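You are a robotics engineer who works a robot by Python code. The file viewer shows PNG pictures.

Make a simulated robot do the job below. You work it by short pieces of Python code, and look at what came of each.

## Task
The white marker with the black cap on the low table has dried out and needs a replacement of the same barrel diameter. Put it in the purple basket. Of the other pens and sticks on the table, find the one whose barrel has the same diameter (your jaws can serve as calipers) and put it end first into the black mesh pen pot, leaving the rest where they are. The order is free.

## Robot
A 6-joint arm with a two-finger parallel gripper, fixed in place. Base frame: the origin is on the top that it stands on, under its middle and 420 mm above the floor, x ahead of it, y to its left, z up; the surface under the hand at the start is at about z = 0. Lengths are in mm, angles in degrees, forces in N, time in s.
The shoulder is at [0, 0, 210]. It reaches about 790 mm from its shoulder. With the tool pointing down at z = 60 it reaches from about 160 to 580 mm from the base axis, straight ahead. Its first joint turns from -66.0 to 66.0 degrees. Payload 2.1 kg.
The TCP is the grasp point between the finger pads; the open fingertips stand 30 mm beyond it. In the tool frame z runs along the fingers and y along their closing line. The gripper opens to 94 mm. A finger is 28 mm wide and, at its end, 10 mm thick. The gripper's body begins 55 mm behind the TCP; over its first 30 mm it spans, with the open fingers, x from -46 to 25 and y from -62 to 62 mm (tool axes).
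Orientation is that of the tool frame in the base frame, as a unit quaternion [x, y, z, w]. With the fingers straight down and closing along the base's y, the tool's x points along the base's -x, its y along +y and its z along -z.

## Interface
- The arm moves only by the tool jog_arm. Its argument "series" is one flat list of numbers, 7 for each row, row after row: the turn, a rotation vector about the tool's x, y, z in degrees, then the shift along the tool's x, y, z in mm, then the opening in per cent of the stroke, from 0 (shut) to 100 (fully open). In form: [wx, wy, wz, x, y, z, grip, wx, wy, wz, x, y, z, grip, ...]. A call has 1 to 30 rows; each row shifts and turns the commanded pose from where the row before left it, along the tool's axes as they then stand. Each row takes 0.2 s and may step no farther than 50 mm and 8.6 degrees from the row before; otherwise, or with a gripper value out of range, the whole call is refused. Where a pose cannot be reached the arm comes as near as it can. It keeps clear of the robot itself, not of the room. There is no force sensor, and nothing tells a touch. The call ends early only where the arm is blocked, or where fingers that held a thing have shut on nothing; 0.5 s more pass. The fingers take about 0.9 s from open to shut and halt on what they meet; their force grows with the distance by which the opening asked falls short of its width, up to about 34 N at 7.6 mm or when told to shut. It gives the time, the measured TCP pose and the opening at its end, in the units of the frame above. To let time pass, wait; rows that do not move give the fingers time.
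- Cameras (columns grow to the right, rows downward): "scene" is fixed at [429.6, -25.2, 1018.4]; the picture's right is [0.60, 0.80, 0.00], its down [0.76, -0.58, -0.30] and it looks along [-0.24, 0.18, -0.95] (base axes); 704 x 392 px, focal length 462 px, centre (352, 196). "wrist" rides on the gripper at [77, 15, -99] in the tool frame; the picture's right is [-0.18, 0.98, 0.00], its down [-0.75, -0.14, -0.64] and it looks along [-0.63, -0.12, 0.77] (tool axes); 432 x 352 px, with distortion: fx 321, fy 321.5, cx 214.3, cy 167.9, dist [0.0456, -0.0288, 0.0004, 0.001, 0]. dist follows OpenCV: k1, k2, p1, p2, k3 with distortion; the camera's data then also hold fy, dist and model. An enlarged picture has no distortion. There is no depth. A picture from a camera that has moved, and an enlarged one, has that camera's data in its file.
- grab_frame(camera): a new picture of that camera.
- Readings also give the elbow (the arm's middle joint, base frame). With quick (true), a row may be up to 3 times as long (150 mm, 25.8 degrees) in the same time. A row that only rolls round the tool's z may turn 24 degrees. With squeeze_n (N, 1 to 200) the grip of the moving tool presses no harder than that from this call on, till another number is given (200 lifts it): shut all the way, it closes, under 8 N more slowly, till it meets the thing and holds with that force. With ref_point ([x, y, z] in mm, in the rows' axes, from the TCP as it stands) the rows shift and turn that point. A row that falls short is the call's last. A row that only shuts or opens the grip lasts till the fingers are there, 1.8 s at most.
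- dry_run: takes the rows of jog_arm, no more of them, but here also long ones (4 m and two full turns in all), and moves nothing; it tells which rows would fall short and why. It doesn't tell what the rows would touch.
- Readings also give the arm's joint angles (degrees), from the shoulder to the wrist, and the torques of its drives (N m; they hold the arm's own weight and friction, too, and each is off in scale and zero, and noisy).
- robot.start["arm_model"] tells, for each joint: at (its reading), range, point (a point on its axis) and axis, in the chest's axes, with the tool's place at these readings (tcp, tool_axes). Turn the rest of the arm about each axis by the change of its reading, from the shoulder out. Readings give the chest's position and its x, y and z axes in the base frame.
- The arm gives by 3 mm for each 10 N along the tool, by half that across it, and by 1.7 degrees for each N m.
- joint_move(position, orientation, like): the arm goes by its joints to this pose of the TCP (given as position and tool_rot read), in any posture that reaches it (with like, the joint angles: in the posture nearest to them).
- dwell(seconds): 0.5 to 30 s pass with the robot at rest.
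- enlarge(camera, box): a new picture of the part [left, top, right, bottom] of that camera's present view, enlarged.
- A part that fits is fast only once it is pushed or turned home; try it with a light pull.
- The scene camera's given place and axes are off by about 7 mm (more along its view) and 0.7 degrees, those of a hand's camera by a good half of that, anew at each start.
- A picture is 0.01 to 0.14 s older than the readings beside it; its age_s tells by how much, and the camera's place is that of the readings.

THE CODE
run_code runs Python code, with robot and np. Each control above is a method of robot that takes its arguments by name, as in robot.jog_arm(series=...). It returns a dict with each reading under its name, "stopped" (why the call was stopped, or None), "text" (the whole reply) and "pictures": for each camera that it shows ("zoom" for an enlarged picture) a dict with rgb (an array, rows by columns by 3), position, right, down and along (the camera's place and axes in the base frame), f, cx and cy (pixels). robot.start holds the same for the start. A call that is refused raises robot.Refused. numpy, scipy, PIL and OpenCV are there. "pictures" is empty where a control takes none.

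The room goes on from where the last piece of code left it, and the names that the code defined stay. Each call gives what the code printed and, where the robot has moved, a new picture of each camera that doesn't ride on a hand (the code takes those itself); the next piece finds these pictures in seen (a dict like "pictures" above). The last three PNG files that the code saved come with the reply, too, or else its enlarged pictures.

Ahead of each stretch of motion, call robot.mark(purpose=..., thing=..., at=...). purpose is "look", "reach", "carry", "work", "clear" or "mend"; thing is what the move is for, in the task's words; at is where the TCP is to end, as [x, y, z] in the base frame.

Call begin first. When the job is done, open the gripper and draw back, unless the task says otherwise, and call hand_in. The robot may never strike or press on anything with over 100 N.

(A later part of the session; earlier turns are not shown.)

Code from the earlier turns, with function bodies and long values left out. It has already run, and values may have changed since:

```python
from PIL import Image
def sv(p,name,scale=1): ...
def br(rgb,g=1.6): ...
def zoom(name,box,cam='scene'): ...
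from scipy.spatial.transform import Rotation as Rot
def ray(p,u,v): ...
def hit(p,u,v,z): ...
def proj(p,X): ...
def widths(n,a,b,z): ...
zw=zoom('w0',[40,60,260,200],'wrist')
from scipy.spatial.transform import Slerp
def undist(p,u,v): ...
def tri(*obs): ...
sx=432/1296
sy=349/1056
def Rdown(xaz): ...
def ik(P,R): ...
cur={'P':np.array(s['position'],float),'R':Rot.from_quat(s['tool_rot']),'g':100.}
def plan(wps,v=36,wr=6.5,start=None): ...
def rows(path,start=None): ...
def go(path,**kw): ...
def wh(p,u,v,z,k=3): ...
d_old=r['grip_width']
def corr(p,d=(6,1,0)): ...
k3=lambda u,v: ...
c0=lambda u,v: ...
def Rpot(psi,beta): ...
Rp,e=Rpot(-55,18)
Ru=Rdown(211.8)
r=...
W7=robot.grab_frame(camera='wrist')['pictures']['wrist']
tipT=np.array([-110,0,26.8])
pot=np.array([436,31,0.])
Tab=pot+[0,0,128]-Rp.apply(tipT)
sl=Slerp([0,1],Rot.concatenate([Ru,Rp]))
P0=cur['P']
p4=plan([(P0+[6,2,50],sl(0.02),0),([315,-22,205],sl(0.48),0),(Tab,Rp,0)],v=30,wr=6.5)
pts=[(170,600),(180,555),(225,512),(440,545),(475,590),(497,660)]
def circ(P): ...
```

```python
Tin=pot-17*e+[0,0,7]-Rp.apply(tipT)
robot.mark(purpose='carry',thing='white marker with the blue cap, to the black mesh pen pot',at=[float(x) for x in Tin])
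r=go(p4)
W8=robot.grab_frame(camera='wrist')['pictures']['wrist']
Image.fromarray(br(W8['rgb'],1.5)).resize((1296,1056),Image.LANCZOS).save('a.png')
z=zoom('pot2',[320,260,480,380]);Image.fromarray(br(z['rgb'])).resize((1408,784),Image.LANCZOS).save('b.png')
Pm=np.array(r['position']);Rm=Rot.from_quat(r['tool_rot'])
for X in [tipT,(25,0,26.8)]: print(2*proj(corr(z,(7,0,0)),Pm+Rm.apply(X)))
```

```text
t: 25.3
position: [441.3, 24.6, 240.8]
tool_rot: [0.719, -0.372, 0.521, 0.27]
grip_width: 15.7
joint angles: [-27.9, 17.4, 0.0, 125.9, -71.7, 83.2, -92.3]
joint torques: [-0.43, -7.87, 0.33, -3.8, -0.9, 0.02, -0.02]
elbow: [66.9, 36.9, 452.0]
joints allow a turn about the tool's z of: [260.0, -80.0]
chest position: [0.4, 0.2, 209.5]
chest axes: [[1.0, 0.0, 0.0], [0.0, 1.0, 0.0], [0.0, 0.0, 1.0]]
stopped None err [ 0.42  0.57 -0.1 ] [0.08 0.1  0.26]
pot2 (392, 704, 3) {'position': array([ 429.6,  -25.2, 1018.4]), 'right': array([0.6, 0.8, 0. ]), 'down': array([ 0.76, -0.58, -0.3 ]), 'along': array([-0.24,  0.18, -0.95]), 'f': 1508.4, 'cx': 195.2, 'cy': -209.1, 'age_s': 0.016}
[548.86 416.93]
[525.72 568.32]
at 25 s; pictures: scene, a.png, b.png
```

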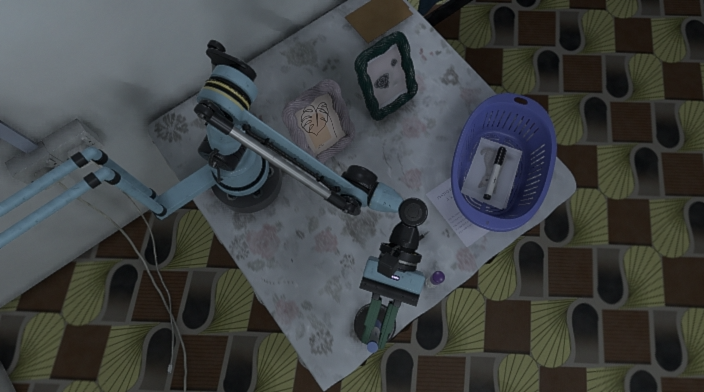

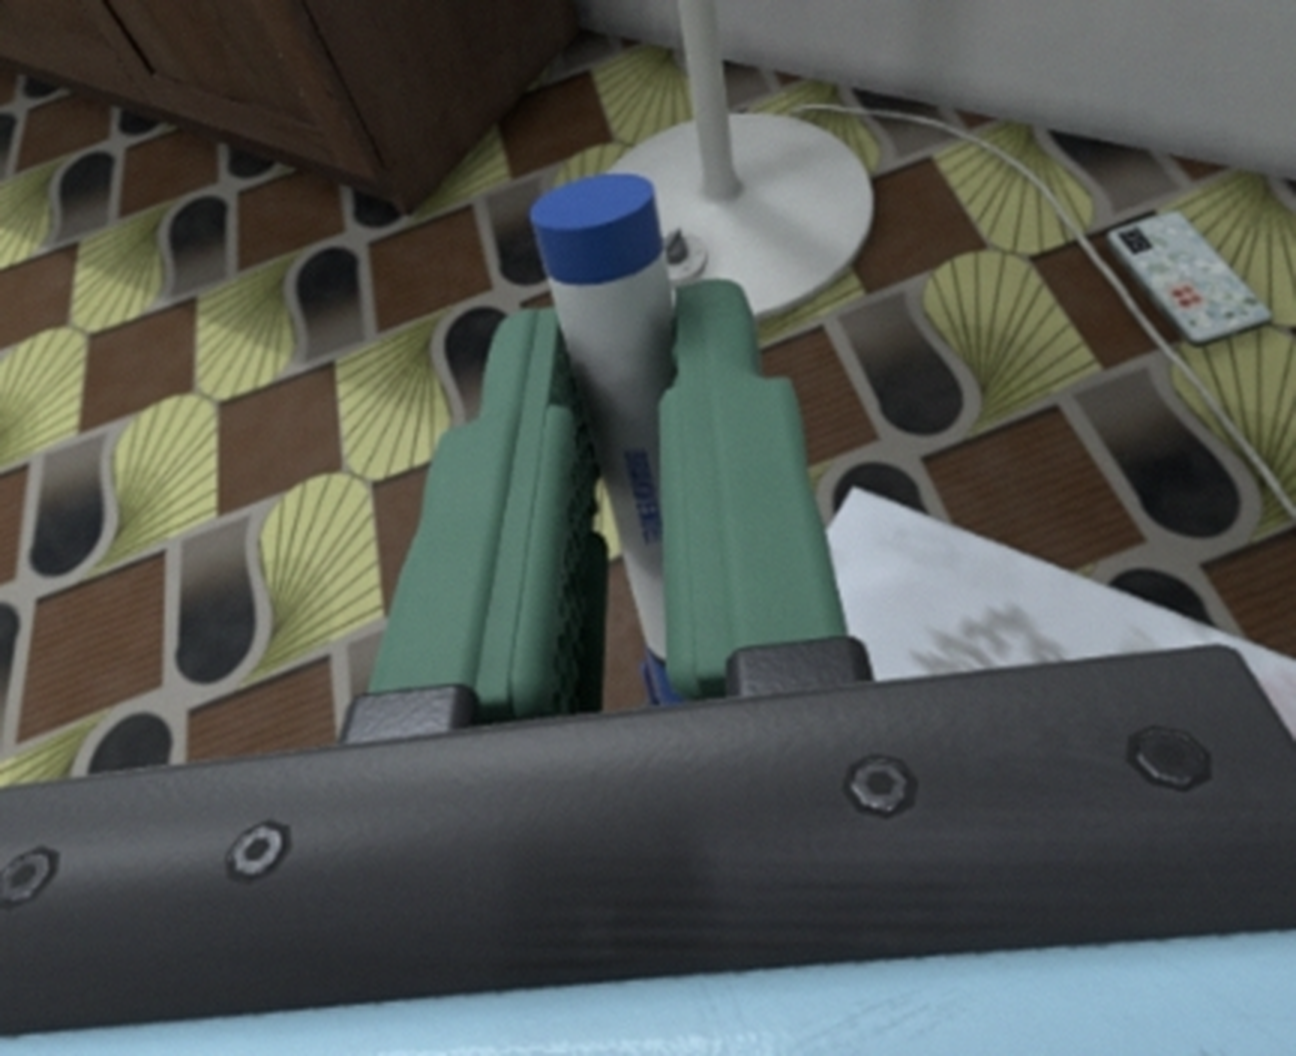

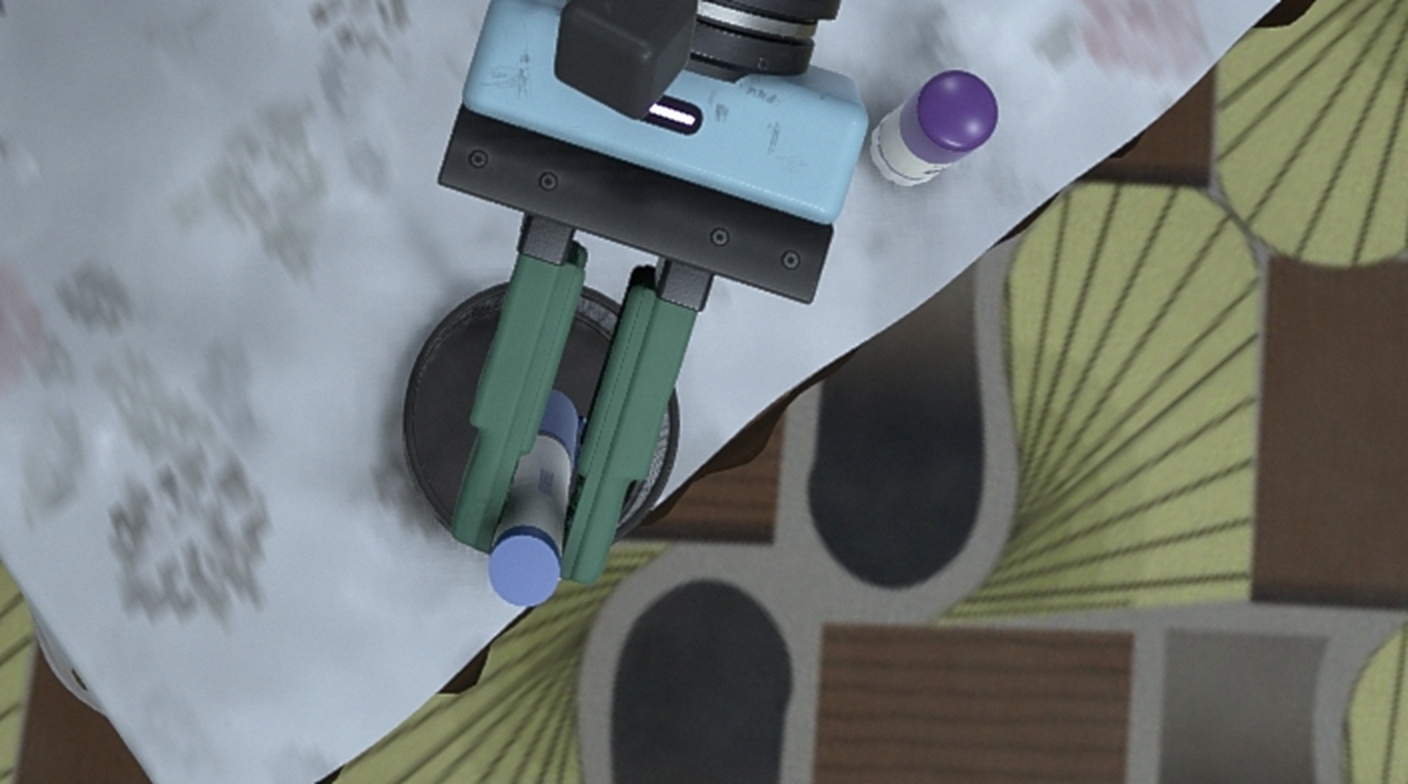

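```python
Tm=pot-6*e+[0,0,70]-Rp.apply(tipT)
Tin=pot-17*e+[0,0,7.5]-Rp.apply(tipT)
r=go(plan([(Tm,Rp,0),(Tin,Rp,0)],v=20))
W9=robot.grab_frame(camera='wrist')['pictures']['wrist']
Image.fromarray(br(W9['rgb'],1.5)).resize((1296,1056),Image.LANCZOS).save('a.png')
z=zoom('pot3',[320,260,480,380]);Image.fromarray(br(z['rgb'])).resize((1408,784),Image.LANCZOS).save('b.png')
Pm=np.array(r['position']);Rm=Rot.from_quat(r['tool_rot']);print(Pm+Rm.apply(tipT))
```

```text
t: 27.5
position: [431.6, 38.9, 120.8]
tool_rot: [0.719, -0.374, 0.52, 0.271]
grip_width: 15.7
joint angles: [-30.4, 39.6, 0.0, 152.1, -71.7, 85.6, -91.4]
joint torques: [0.56, -9.44, 0.29, -2.48, -0.83, -0.18, -0.07]
elbow: [135.9, 79.2, 403.6]
joints allow a turn about the tool's z of: [260.0, -80.0]
chest position: [0.4, 0.2, 209.5]
chest axes: [[1.0, 0.0, 0.0], [0.0, 1.0, 0.0], [0.0, 0.0, 1.0]]
stopped None err [0.47 0.94 0.4 ] [0.16 0.16 0.01]
pot3 (392, 704, 3) {'position': array([ 429.6,  -25.2, 1018.4]), 'right': array([0.6, 0.8, 0. ]), 'down': array([ 0.76, -0.58, -0.3 ]), 'along': array([-0.24,  0.18, -0.95]), 'f': 1508.4, 'cx': 195.2, 'cy': -209.1, 'age_s': 0.023}
[426.4   46.18   7.94]
at 28 s; pictures: scene, a.png, b.png
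```

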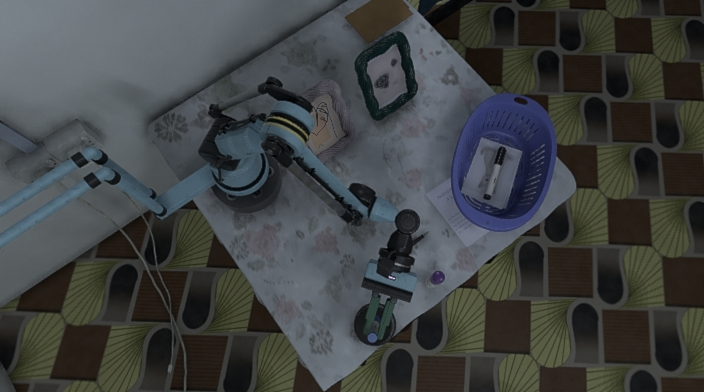

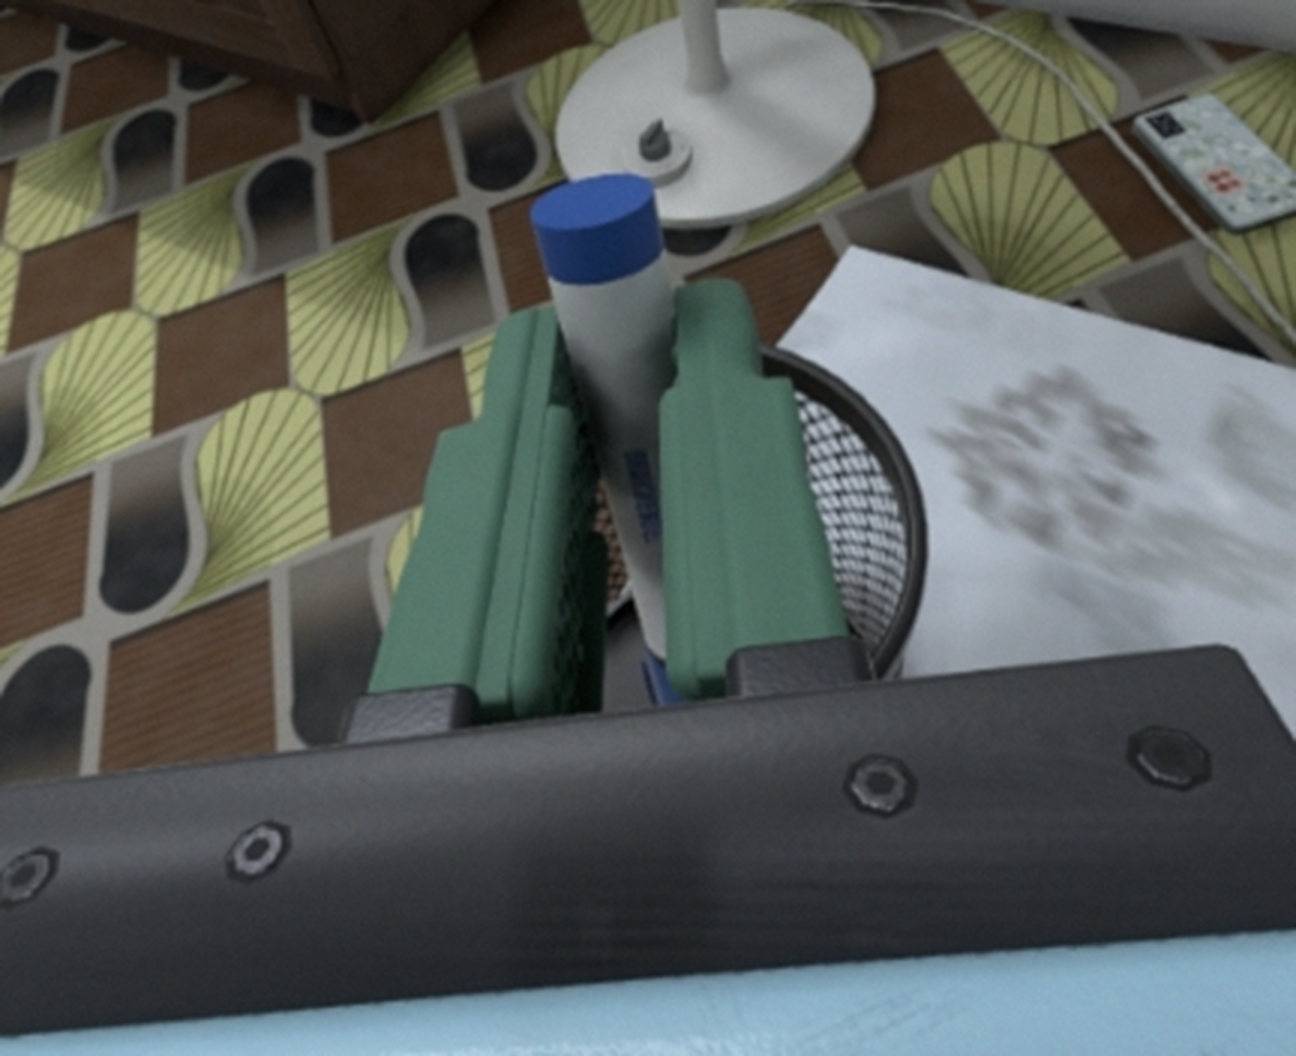

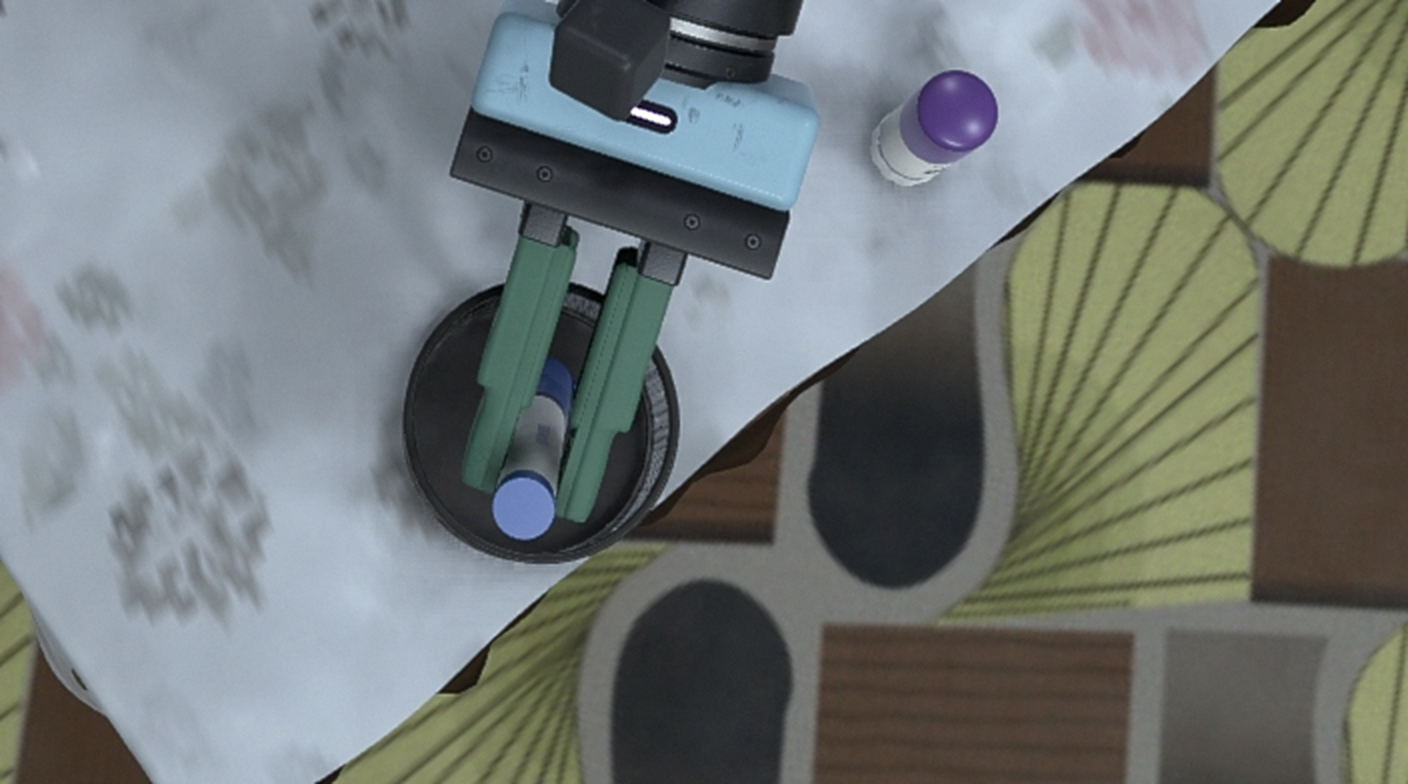

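```python
Tout=Tin-65*e+[0,0,115]
robot.mark(purpose='clear',thing='white marker with the blue cap',at=[float(x) for x in Tout])
r=go([(cur['P'],cur['R'],36)])
if r['stopped'] is None:
    r=go(plan([(Tin-25*e+[0,0,28],Rp,42),(Tout,Rp,100)],v=26))
W10=robot.grab_frame(camera='wrist')['pictures']['wrist']
Image.fromarray(br(W10['rgb'],1.5)).resize((864,704),Image.LANCZOS).save('a.png')
z=zoom('end',[300,80,600,380]);Image.fromarray(br(z['rgb'])).resize((1408,784),Image.LANCZOS).save('b.png')
z=zoom('pot4',[320,260,480,380]);Image.fromarray(br(z['rgb'])).resize((1408,784),Image.LANCZOS).save('c.png')
```

```text
t: 28.3
position: [431.6, 38.8, 120.8]
tool_rot: [0.719, -0.374, 0.52, 0.271]
grip_width: 33.7
joint angles: [-30.4, 39.5, 0.0, 152.1, -71.7, 85.5, -91.5]
joint torques: [-0.03, -9.25, 0.1, -2.55, -0.88, -0.09, -0.03]
elbow: [135.9, 79.2, 403.6]
joints allow a turn about the tool's z of: [260.0, -80.0]
chest position: [0.4, 0.2, 209.5]
chest axes: [[1.0, 0.0, 0.0], [0.0, 1.0, 0.0], [0.0, 0.0, 1.0]]
stopped None err [0.47 0.84 0.4 ] [0.16 0.16 0.01]
t: 30.4
position: [392.5, 91.5, 234.3]
tool_rot: [0.717, -0.374, 0.523, 0.27]
grip_width: 94.1
joint angles: [-40.4, 18.1, 0.0, 127.7, -72.1, 95.0, -88.1]
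joint torques: [-0.3, -7.63, 0.31, -3.62, -0.95, 0.07, -0.03]
elbow: [55.9, 49.3, 451.1]
joints allow a turn about the tool's z of: [260.0, -80.0]
chest position: [0.4, 0.2, 209.5]
chest axes: [[1.0, 0.0, 0.0], [0.0, 1.0, 0.0], [0.0, 0.0, 1.0]]
stopped None err [-1.34  0.3  -1.1 ] [ 0.05 -0.24  0.07]
end (392, 704, 3) {'position': array([ 429.6,  -25.2, 1018.4]), 'right': array([0.6, 0.8, 0. ]), 'down': array([ 0.76, -0.58, -0.3 ]), 'along': array([-0.24,  0.18, -0.95]), 'f': 603.4, 'cx': 244.1, 'cy': 151.6, 'age_s': 0.033}
pot4 (392, 704, 3) {'position': array([ 429.6,  -25.2, 1018.4]), 'right': array([0.6, 0.8, 0. ]), 'down': array([ 0.76, -0.58, -0.3 ]), 'along': array([-0.24,  0.18, -0.95]), 'f': 1508.4, 'cx': 195.2, 'cy': -209.1, 'age_s': 0.033}
at 30 s; pictures: scene, a.png, b.png, c.png
```

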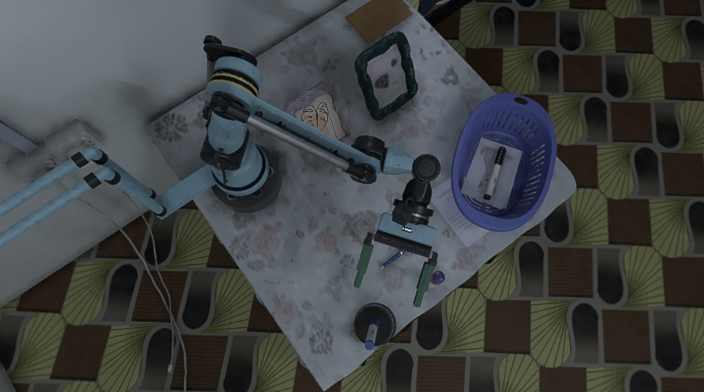

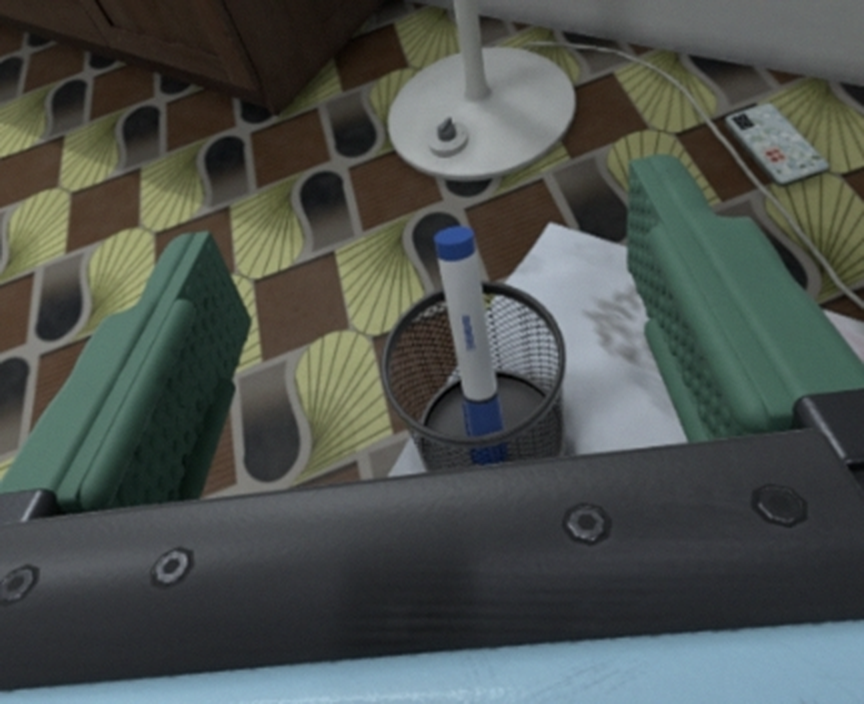

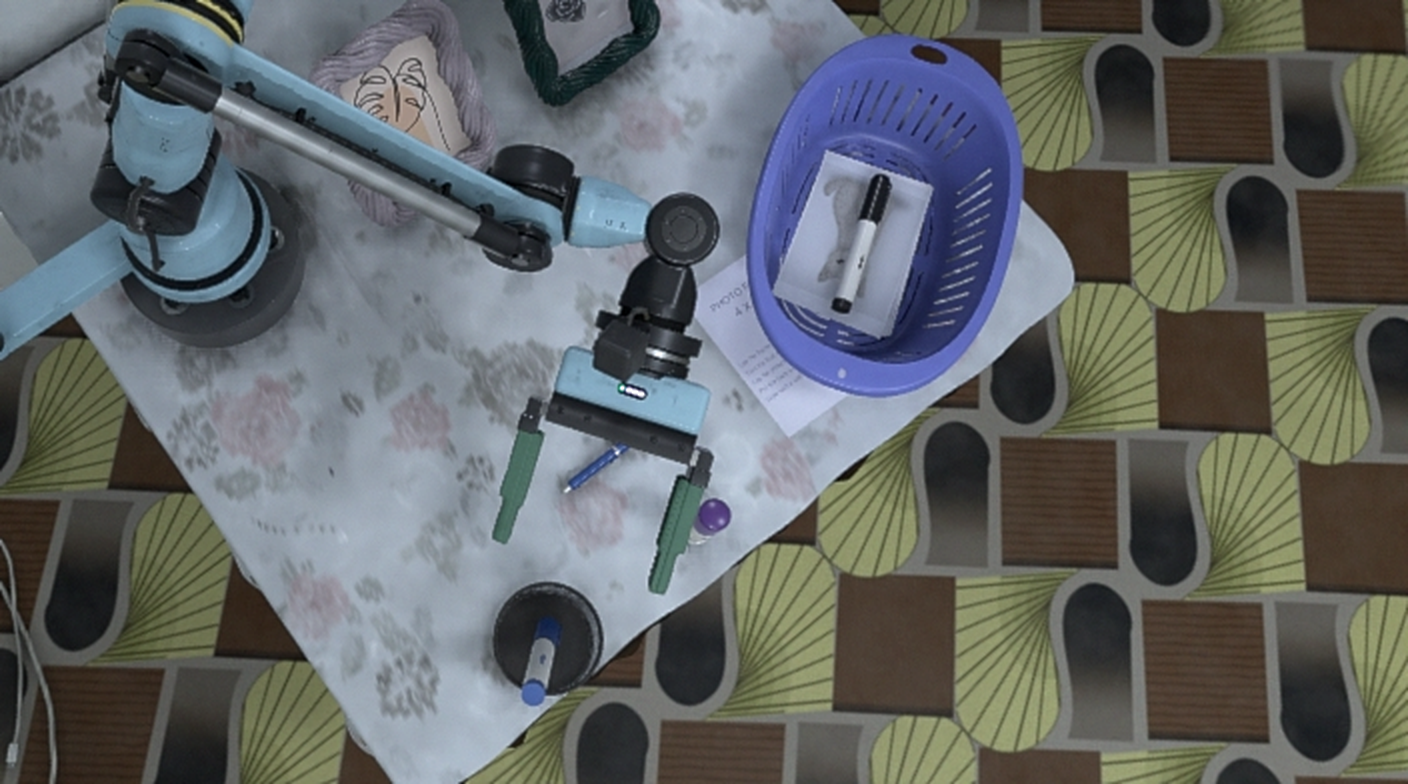

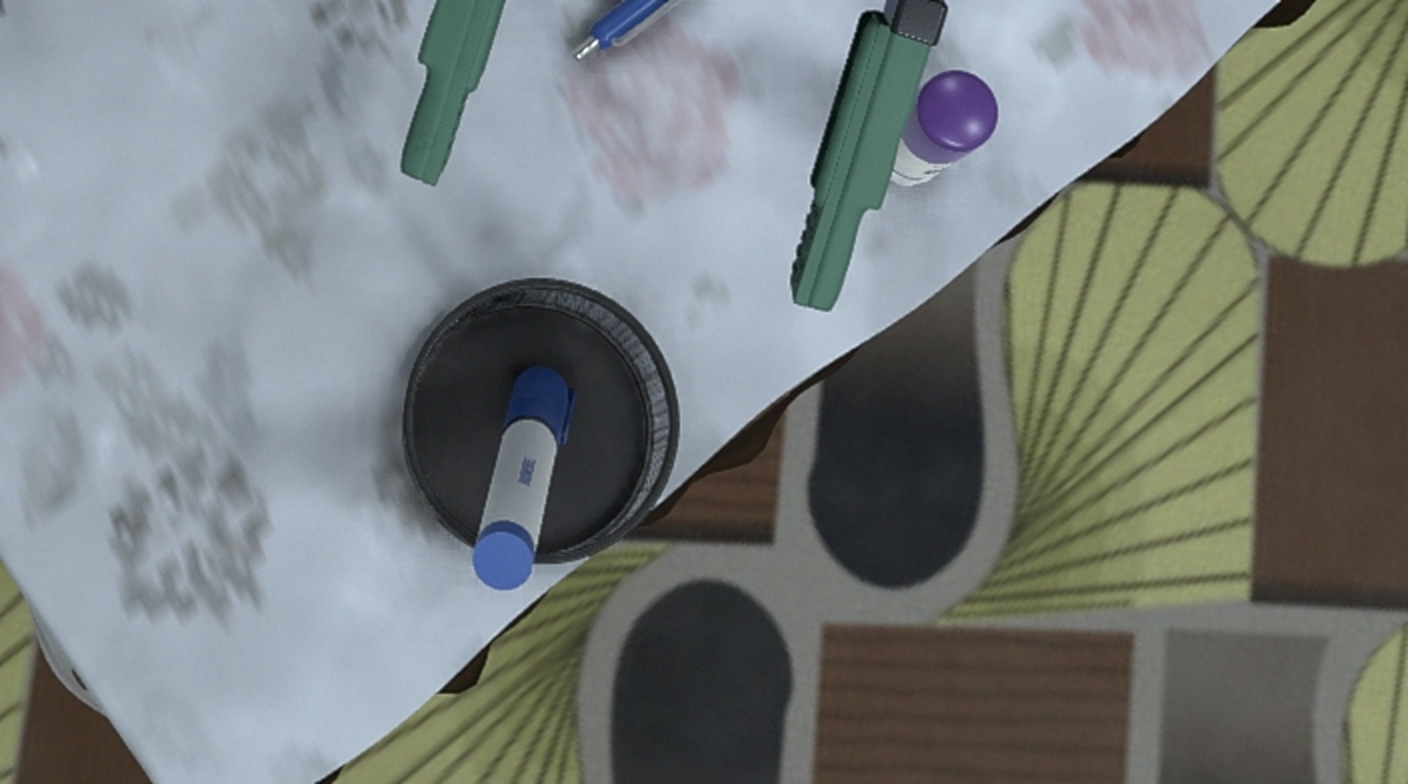

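Request:
hand_in()

```text
Handed in.
```

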